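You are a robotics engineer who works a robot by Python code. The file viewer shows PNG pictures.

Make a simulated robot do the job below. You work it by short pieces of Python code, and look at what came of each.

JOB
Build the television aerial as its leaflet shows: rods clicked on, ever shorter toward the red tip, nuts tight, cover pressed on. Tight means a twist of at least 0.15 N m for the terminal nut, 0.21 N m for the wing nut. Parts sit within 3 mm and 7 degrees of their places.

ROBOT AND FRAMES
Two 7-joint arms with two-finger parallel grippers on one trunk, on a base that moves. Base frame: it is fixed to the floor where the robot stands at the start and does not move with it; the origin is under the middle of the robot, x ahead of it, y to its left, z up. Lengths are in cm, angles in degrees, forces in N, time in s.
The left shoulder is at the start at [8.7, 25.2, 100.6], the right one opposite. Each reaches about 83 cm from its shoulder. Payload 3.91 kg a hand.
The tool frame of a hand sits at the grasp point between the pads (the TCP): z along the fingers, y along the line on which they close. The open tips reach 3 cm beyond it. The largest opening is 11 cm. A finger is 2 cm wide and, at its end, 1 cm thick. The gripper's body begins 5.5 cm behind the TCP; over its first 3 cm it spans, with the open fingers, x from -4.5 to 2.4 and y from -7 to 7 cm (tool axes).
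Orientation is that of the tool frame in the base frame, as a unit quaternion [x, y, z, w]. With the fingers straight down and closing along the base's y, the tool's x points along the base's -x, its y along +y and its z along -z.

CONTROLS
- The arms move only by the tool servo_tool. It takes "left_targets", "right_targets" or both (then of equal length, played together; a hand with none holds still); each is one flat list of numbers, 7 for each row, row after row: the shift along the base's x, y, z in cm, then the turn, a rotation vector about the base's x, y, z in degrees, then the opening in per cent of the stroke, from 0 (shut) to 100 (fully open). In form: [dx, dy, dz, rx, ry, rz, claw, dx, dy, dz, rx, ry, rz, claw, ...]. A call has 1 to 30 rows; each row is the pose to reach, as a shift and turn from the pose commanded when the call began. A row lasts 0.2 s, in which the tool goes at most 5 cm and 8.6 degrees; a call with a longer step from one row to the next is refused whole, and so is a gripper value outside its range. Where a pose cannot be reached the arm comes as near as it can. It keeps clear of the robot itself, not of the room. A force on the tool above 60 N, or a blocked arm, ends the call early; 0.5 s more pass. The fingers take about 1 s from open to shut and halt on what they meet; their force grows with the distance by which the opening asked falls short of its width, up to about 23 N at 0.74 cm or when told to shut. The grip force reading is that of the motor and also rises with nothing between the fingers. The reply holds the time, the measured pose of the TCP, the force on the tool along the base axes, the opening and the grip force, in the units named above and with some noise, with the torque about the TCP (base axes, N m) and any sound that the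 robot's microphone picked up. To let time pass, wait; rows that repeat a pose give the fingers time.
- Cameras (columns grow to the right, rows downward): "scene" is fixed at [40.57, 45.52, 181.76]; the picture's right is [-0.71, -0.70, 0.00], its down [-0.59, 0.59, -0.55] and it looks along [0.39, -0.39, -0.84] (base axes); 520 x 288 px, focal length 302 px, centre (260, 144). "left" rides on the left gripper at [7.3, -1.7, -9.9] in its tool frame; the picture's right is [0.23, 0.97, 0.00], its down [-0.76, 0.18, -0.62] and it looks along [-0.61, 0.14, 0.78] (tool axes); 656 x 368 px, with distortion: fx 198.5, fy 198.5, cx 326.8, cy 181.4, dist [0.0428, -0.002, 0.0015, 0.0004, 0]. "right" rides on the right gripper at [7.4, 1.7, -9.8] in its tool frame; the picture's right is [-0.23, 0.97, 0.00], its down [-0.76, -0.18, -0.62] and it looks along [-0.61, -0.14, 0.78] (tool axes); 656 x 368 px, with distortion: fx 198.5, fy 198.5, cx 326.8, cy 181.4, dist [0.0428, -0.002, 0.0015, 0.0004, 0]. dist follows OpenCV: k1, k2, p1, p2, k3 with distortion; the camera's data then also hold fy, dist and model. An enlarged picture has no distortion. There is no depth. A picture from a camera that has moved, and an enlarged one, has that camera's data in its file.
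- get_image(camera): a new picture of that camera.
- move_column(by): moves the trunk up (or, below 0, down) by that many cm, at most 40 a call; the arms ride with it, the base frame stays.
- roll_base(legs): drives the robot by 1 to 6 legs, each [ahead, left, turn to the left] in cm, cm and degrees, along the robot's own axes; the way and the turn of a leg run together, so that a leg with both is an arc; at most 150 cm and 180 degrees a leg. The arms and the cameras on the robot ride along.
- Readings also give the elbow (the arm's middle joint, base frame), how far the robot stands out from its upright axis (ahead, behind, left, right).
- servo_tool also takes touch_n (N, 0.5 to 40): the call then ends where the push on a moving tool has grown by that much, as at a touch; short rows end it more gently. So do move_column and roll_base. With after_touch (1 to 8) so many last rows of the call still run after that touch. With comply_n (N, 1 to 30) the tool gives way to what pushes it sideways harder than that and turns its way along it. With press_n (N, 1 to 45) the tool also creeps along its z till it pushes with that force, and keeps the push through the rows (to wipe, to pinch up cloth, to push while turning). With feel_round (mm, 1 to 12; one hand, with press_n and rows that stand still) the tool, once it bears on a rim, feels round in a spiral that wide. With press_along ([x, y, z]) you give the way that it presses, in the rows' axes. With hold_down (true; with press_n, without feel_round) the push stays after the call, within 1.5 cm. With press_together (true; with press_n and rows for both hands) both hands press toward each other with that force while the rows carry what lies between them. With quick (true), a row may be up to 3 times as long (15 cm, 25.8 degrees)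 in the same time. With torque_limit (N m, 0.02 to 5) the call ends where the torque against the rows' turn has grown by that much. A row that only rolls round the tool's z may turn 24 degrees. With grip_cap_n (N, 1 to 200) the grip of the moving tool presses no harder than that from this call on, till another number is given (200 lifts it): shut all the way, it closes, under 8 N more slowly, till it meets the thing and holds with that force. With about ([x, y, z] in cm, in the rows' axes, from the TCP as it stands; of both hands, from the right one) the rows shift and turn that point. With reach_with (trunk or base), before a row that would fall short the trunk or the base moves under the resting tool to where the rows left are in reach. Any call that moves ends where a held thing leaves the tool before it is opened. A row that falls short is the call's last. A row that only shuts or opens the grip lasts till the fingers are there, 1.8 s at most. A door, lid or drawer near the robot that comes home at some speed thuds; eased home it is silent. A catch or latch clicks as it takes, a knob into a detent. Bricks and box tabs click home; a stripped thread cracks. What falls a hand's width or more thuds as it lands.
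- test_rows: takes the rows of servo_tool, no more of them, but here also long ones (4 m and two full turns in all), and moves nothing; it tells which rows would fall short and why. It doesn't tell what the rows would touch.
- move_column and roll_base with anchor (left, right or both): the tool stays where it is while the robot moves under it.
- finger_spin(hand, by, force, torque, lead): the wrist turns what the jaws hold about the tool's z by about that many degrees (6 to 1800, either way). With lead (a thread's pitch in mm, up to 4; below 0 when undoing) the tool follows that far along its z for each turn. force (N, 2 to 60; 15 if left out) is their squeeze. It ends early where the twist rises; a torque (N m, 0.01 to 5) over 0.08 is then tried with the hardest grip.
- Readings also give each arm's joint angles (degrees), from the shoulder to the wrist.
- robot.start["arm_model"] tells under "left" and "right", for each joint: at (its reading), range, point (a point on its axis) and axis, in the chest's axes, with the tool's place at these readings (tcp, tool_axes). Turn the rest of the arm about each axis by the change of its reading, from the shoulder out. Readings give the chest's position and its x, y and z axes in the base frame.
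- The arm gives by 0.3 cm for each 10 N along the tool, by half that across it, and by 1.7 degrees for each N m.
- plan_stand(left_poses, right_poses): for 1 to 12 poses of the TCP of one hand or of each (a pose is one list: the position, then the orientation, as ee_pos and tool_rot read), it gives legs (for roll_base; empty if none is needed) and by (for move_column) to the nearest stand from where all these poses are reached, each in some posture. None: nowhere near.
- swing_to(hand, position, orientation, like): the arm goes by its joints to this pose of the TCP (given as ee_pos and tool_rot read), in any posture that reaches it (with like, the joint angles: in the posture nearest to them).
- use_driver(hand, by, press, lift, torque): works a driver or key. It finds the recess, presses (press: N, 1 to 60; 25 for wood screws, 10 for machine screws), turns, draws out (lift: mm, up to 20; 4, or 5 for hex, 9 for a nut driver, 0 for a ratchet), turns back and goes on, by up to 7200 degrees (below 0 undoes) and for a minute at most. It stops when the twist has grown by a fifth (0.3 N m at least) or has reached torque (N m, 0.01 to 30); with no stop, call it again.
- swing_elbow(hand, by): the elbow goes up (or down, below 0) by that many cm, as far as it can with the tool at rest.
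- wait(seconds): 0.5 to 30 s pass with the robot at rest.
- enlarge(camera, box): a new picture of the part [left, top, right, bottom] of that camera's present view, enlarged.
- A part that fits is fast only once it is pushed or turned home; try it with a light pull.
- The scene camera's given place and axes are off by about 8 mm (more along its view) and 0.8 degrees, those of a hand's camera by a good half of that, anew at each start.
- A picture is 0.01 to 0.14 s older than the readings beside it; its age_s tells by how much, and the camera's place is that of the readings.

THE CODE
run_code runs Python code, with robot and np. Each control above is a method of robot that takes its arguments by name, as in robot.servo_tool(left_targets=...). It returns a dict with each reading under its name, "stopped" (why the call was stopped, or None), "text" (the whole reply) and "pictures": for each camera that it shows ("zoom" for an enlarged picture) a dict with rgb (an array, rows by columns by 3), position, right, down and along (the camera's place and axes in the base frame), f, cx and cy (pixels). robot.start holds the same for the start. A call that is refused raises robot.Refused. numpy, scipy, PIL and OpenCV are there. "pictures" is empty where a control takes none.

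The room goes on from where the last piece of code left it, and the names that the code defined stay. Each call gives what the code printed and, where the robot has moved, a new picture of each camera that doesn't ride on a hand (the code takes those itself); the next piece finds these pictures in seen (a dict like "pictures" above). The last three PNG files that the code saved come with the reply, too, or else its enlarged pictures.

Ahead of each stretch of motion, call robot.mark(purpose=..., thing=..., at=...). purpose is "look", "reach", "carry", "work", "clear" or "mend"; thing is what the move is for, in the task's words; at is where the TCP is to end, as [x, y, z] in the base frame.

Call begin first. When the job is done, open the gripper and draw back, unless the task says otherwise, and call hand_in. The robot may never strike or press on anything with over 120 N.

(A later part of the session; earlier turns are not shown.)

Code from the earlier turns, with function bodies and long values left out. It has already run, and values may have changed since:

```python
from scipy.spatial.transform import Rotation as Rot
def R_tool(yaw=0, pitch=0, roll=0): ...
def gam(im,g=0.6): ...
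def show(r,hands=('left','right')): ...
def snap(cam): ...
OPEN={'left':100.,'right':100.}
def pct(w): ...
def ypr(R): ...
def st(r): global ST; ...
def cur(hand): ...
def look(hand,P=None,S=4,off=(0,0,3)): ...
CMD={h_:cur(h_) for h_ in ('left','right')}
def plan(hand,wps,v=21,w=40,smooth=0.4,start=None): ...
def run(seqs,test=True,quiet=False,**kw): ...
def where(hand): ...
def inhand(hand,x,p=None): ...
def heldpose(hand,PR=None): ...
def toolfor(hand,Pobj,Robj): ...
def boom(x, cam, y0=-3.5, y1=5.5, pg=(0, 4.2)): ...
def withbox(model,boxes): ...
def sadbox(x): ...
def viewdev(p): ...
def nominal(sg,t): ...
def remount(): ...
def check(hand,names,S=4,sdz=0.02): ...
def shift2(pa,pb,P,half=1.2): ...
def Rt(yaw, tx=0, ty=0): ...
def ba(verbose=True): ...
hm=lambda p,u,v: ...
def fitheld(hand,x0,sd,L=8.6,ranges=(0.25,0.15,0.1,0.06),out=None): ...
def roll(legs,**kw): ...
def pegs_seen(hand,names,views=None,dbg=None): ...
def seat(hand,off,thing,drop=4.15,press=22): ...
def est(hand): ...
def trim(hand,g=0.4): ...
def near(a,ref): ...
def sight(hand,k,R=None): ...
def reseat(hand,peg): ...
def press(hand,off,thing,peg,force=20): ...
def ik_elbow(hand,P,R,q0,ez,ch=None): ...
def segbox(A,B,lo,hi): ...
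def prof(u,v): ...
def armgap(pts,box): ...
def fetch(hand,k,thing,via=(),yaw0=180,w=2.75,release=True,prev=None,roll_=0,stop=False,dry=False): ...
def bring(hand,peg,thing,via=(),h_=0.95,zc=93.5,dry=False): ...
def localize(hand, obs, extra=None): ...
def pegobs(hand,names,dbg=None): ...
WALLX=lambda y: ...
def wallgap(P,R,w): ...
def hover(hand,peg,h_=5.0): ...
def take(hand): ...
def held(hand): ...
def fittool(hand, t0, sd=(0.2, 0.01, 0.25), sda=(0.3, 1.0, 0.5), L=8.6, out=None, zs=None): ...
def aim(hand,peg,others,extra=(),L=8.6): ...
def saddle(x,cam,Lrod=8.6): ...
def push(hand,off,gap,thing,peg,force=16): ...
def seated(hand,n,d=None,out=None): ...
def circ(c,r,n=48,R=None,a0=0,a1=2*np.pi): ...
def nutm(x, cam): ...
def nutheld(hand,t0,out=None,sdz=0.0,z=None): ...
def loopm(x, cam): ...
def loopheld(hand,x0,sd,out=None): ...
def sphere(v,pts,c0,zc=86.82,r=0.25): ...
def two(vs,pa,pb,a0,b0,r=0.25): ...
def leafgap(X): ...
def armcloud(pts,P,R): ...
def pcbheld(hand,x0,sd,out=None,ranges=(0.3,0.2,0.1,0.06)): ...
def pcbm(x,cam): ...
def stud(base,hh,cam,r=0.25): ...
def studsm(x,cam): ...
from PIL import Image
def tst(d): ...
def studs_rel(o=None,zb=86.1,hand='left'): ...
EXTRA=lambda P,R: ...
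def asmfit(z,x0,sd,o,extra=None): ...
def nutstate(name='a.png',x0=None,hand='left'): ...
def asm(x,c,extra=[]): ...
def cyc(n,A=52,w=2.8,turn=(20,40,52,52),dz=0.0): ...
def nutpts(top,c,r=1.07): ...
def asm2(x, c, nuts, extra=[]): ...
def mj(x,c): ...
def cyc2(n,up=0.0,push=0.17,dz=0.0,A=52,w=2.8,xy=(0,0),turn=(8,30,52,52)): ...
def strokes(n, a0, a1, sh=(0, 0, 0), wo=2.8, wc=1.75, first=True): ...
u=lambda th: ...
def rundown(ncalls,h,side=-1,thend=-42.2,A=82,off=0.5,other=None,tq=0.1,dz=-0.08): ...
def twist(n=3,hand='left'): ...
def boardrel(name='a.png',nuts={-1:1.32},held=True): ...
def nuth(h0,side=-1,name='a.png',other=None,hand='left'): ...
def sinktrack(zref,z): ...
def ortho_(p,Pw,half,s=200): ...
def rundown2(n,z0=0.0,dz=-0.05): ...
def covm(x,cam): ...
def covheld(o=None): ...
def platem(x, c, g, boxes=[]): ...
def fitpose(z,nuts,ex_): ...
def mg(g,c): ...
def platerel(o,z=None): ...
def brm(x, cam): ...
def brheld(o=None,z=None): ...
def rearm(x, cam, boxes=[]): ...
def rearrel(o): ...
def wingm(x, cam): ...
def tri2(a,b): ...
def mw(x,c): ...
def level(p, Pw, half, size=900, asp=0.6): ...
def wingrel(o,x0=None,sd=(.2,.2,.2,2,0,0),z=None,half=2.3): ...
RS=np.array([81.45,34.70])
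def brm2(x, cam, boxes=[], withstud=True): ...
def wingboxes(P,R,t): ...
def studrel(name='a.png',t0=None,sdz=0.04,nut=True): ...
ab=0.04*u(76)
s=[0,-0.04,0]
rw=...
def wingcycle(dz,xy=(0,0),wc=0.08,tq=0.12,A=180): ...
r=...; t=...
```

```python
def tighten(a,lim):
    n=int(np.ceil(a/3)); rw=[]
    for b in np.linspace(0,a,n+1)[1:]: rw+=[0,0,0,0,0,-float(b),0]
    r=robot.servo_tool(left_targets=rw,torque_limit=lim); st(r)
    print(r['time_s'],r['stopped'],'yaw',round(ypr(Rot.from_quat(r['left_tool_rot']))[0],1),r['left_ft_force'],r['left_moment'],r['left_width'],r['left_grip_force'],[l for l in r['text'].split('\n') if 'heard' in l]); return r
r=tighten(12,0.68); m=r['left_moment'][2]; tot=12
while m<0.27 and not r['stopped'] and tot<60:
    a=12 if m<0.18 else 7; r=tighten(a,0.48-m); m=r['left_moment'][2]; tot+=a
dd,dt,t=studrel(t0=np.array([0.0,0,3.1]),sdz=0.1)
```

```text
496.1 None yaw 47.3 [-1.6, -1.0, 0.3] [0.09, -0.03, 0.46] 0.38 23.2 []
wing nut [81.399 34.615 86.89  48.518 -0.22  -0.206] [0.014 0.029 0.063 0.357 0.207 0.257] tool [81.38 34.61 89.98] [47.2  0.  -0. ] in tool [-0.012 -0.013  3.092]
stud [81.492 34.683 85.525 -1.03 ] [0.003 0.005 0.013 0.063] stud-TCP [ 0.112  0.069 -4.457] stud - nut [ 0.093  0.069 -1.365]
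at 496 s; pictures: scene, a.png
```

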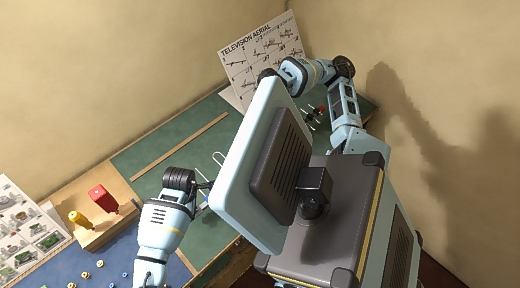

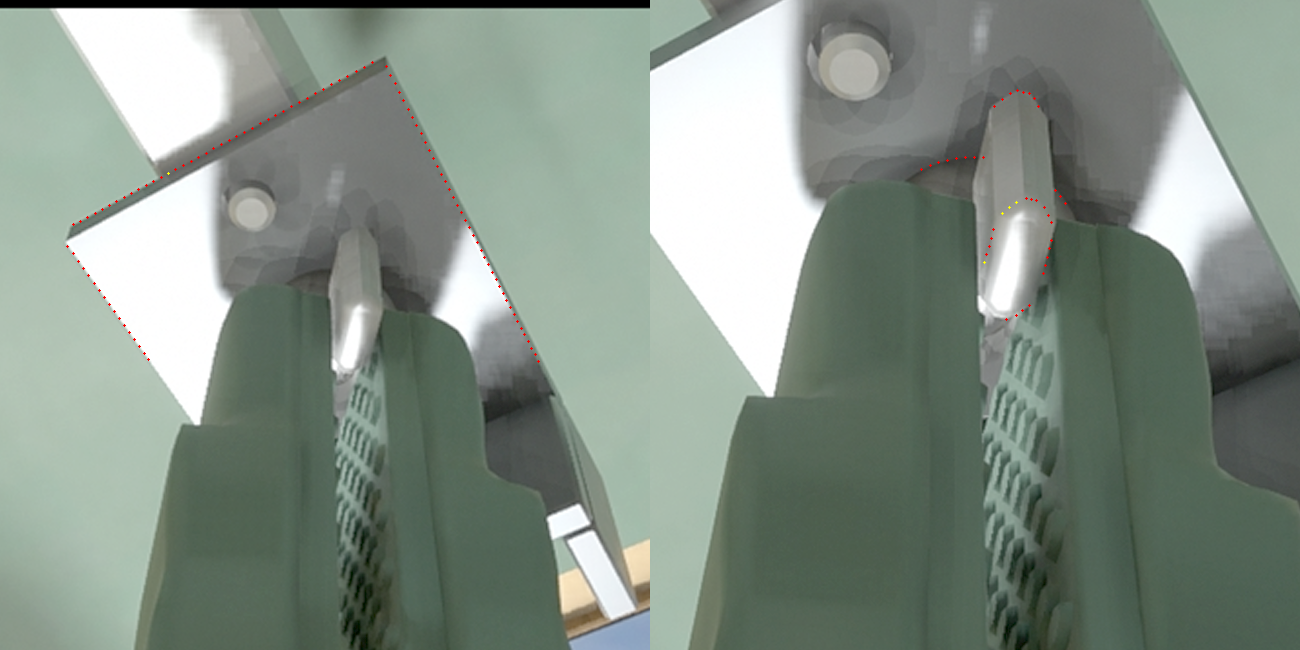

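```python
CMD['left']=est('left'); OPEN['left']=0; P0,R0=CMD['left']
sl=[(P0,R0,pct(1.3))]+plan('left',[(P0+[0,0,2.2],None,1.3,8),(P0+[-1,1,6],R_tool(52),4),([74,41,101],R_tool(62),8)],start=(P0,R0,pct(1.3)))
Pr,Rr=CMD['right']; sr=plan('right',[([84,-7,102],None,8,6)])
n=max(len(sl),len(sr)); sl+=[sl[-1]]*(n-len(sl)); sr=[(Pr,Rr,OPEN['right'])]*(n-len(sr))+sr
print(n,tst({'left':sl,'right':sr}))
robot.mark(purpose='clear',thing='wing nut',at=[74,41,101])
r=run({'left':sl,'right':sr})
pl=snap('left'); pr=snap('right')
Image.fromarray(np.vstack([gam(pl['rgb'],0.7),gam(pr['rgb'],0.7)])).resize((1312,1472)).save('a.png')
zf_=look('left',np.r_[RS+[0,0.8],86.3],6); Image.fromarray(gam(level(zf_,[81.45,35.3,86.4],4.2,1100,0.7)['rgb'],0.7)).save('b.png')
```

```text
8 every row is in reach
t 498.7 stopped: None base [37.36, 11.27, 22.2] chest [43.7, 13.81, 102.44] out [50.6, 31.9, 48.5, 63.4]
  left [73.92, 41.12, 101.11] rot [-0.507, 0.862, -0.001, 0.0] F [0.4, 1.1, 0.4] M [0.01, 0.02, 0.03] w 8.04 g 0.1 
     q [145.8, 35.1, -82.1, 107.4, -67.4, 103.1, -65.2] elb [54.3, 63.26, 111.99]
  right [84.31, -7.21, 102.07] rot [0.213, 0.977, 0.001, 0.0] F [0.9, 0.0, 0.2] M [-0.01, 0.01, 0.0] w 8.06 g 0.1 
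     q [144.7, 73.2, -72.6, 123.7, -63.1, 115.8, -75.4] elb [76.72, -33.28, 106.3]
  > left joints allow a turn about the tool's z of: [110.0, -240.0]
  > right joints allow a turn about the tool's z of: [250.0, -90.0]
at 499 s; pictures: scene, a.png, b.png
```

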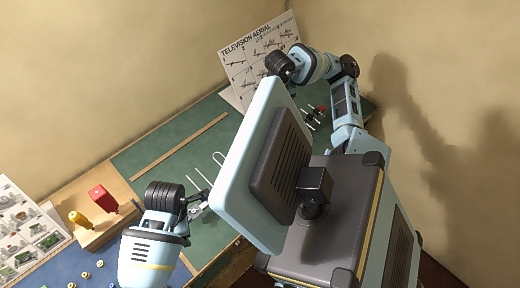

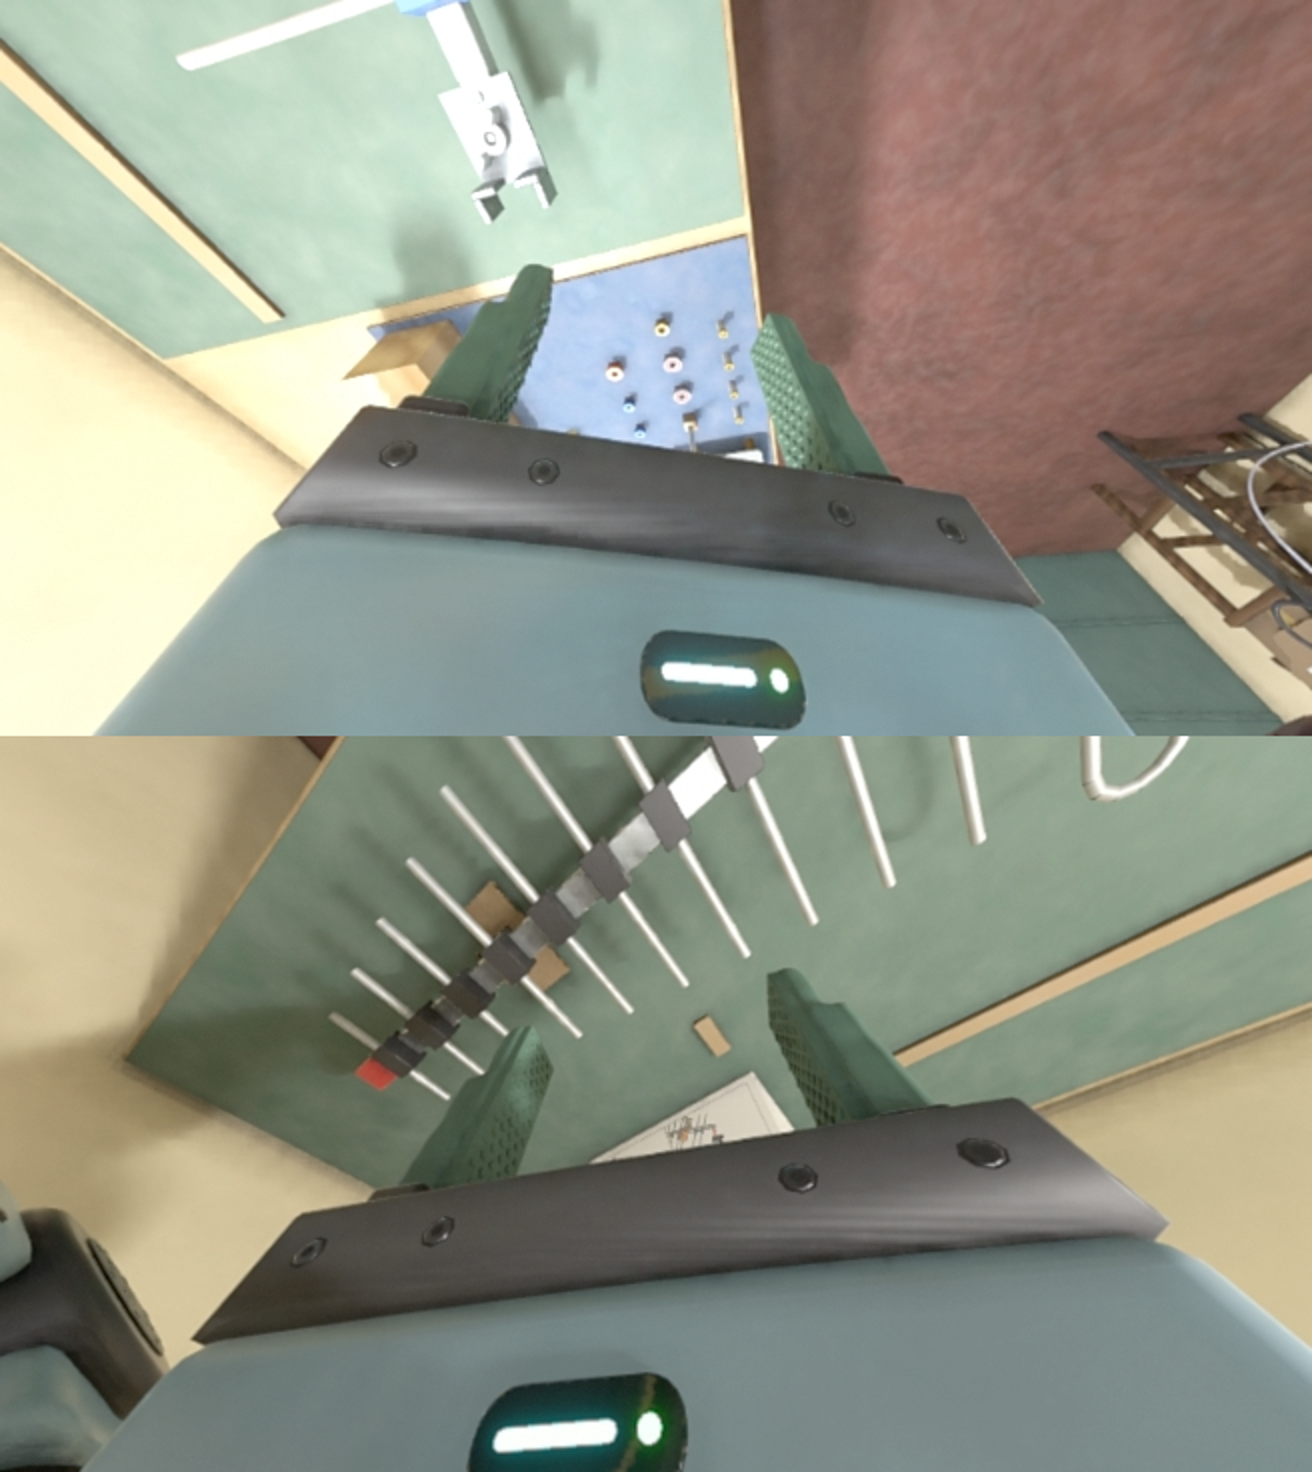

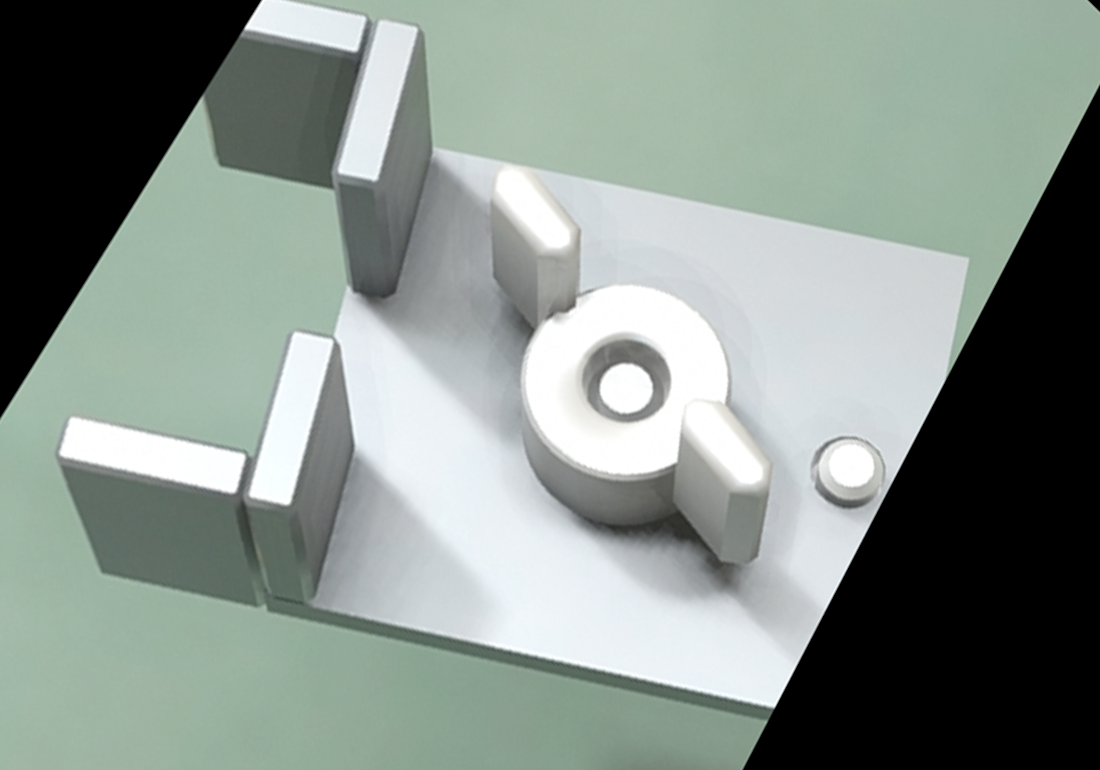

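```python
s0=robot.start['pictures']['scene']['rgb']; s1=snap('scene')['rgb']
Image.fromarray(np.vstack([s0,s1])).resize((1300,1440),Image.LANCZOS).save('a.png')
```

```text
at 499 s; pictures: a.png
```

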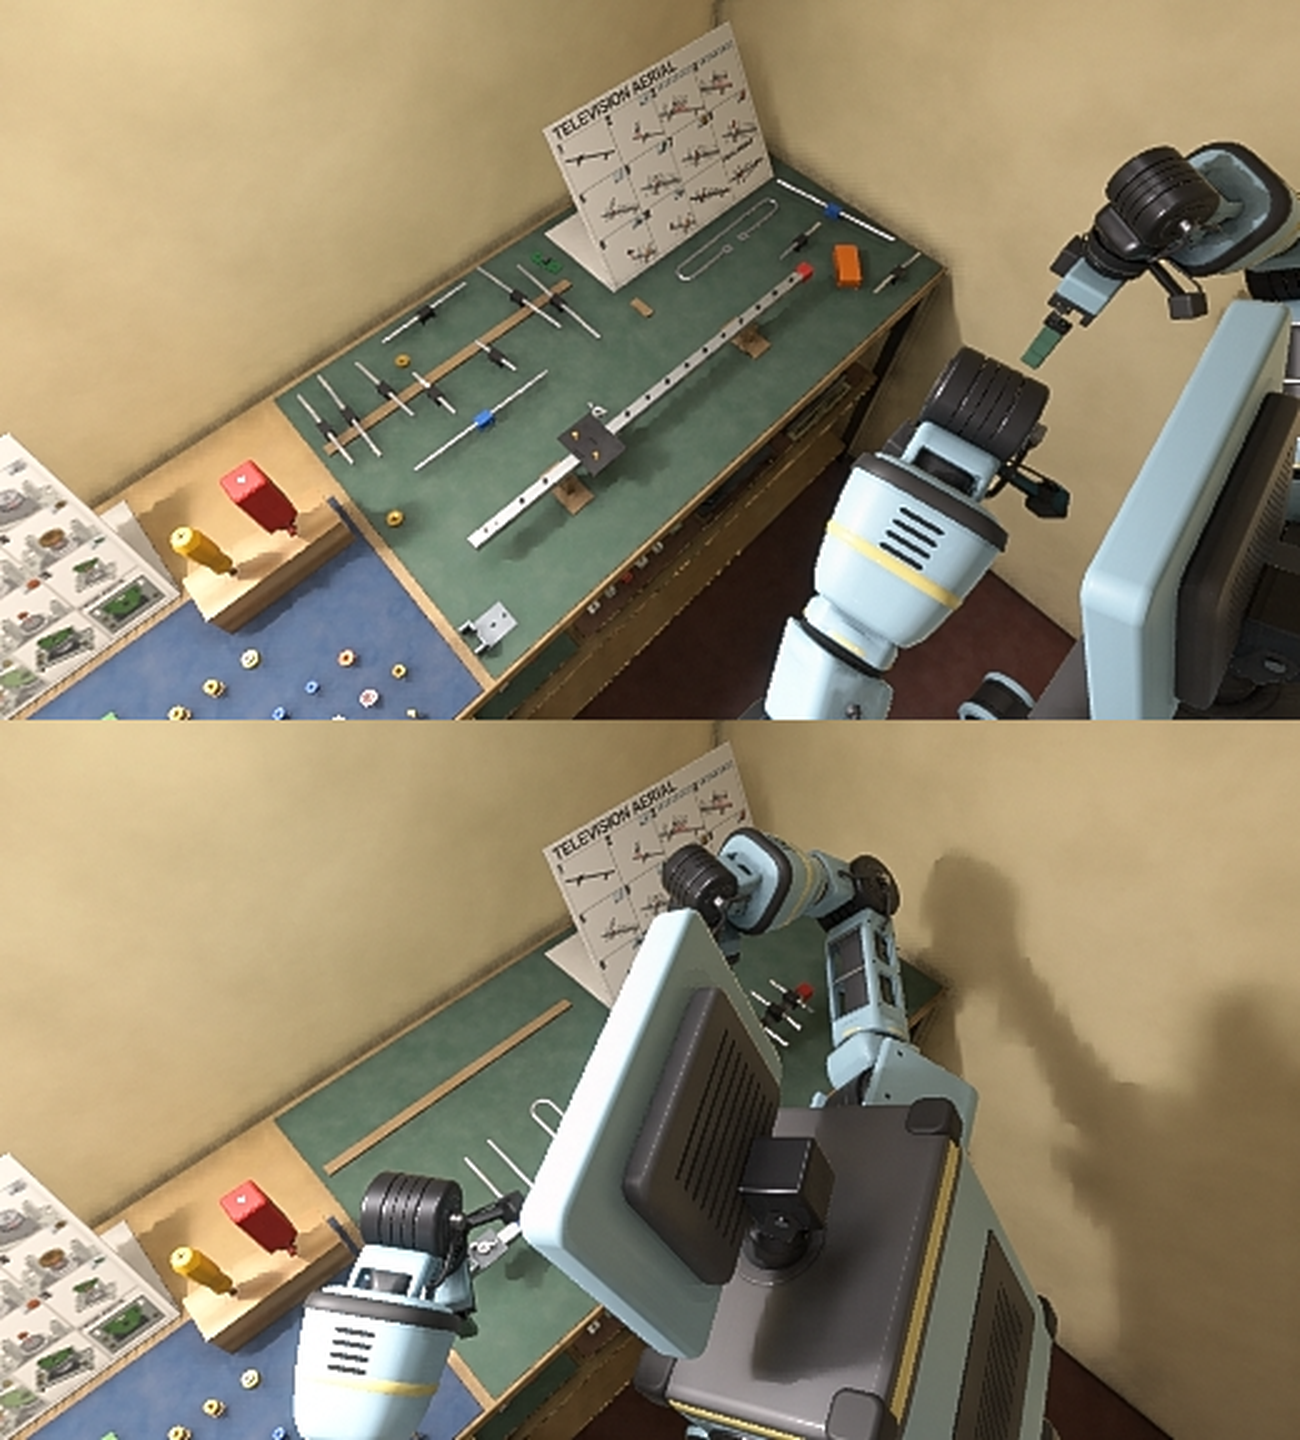

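Request:
hand_in()

```text
Handed in.
```

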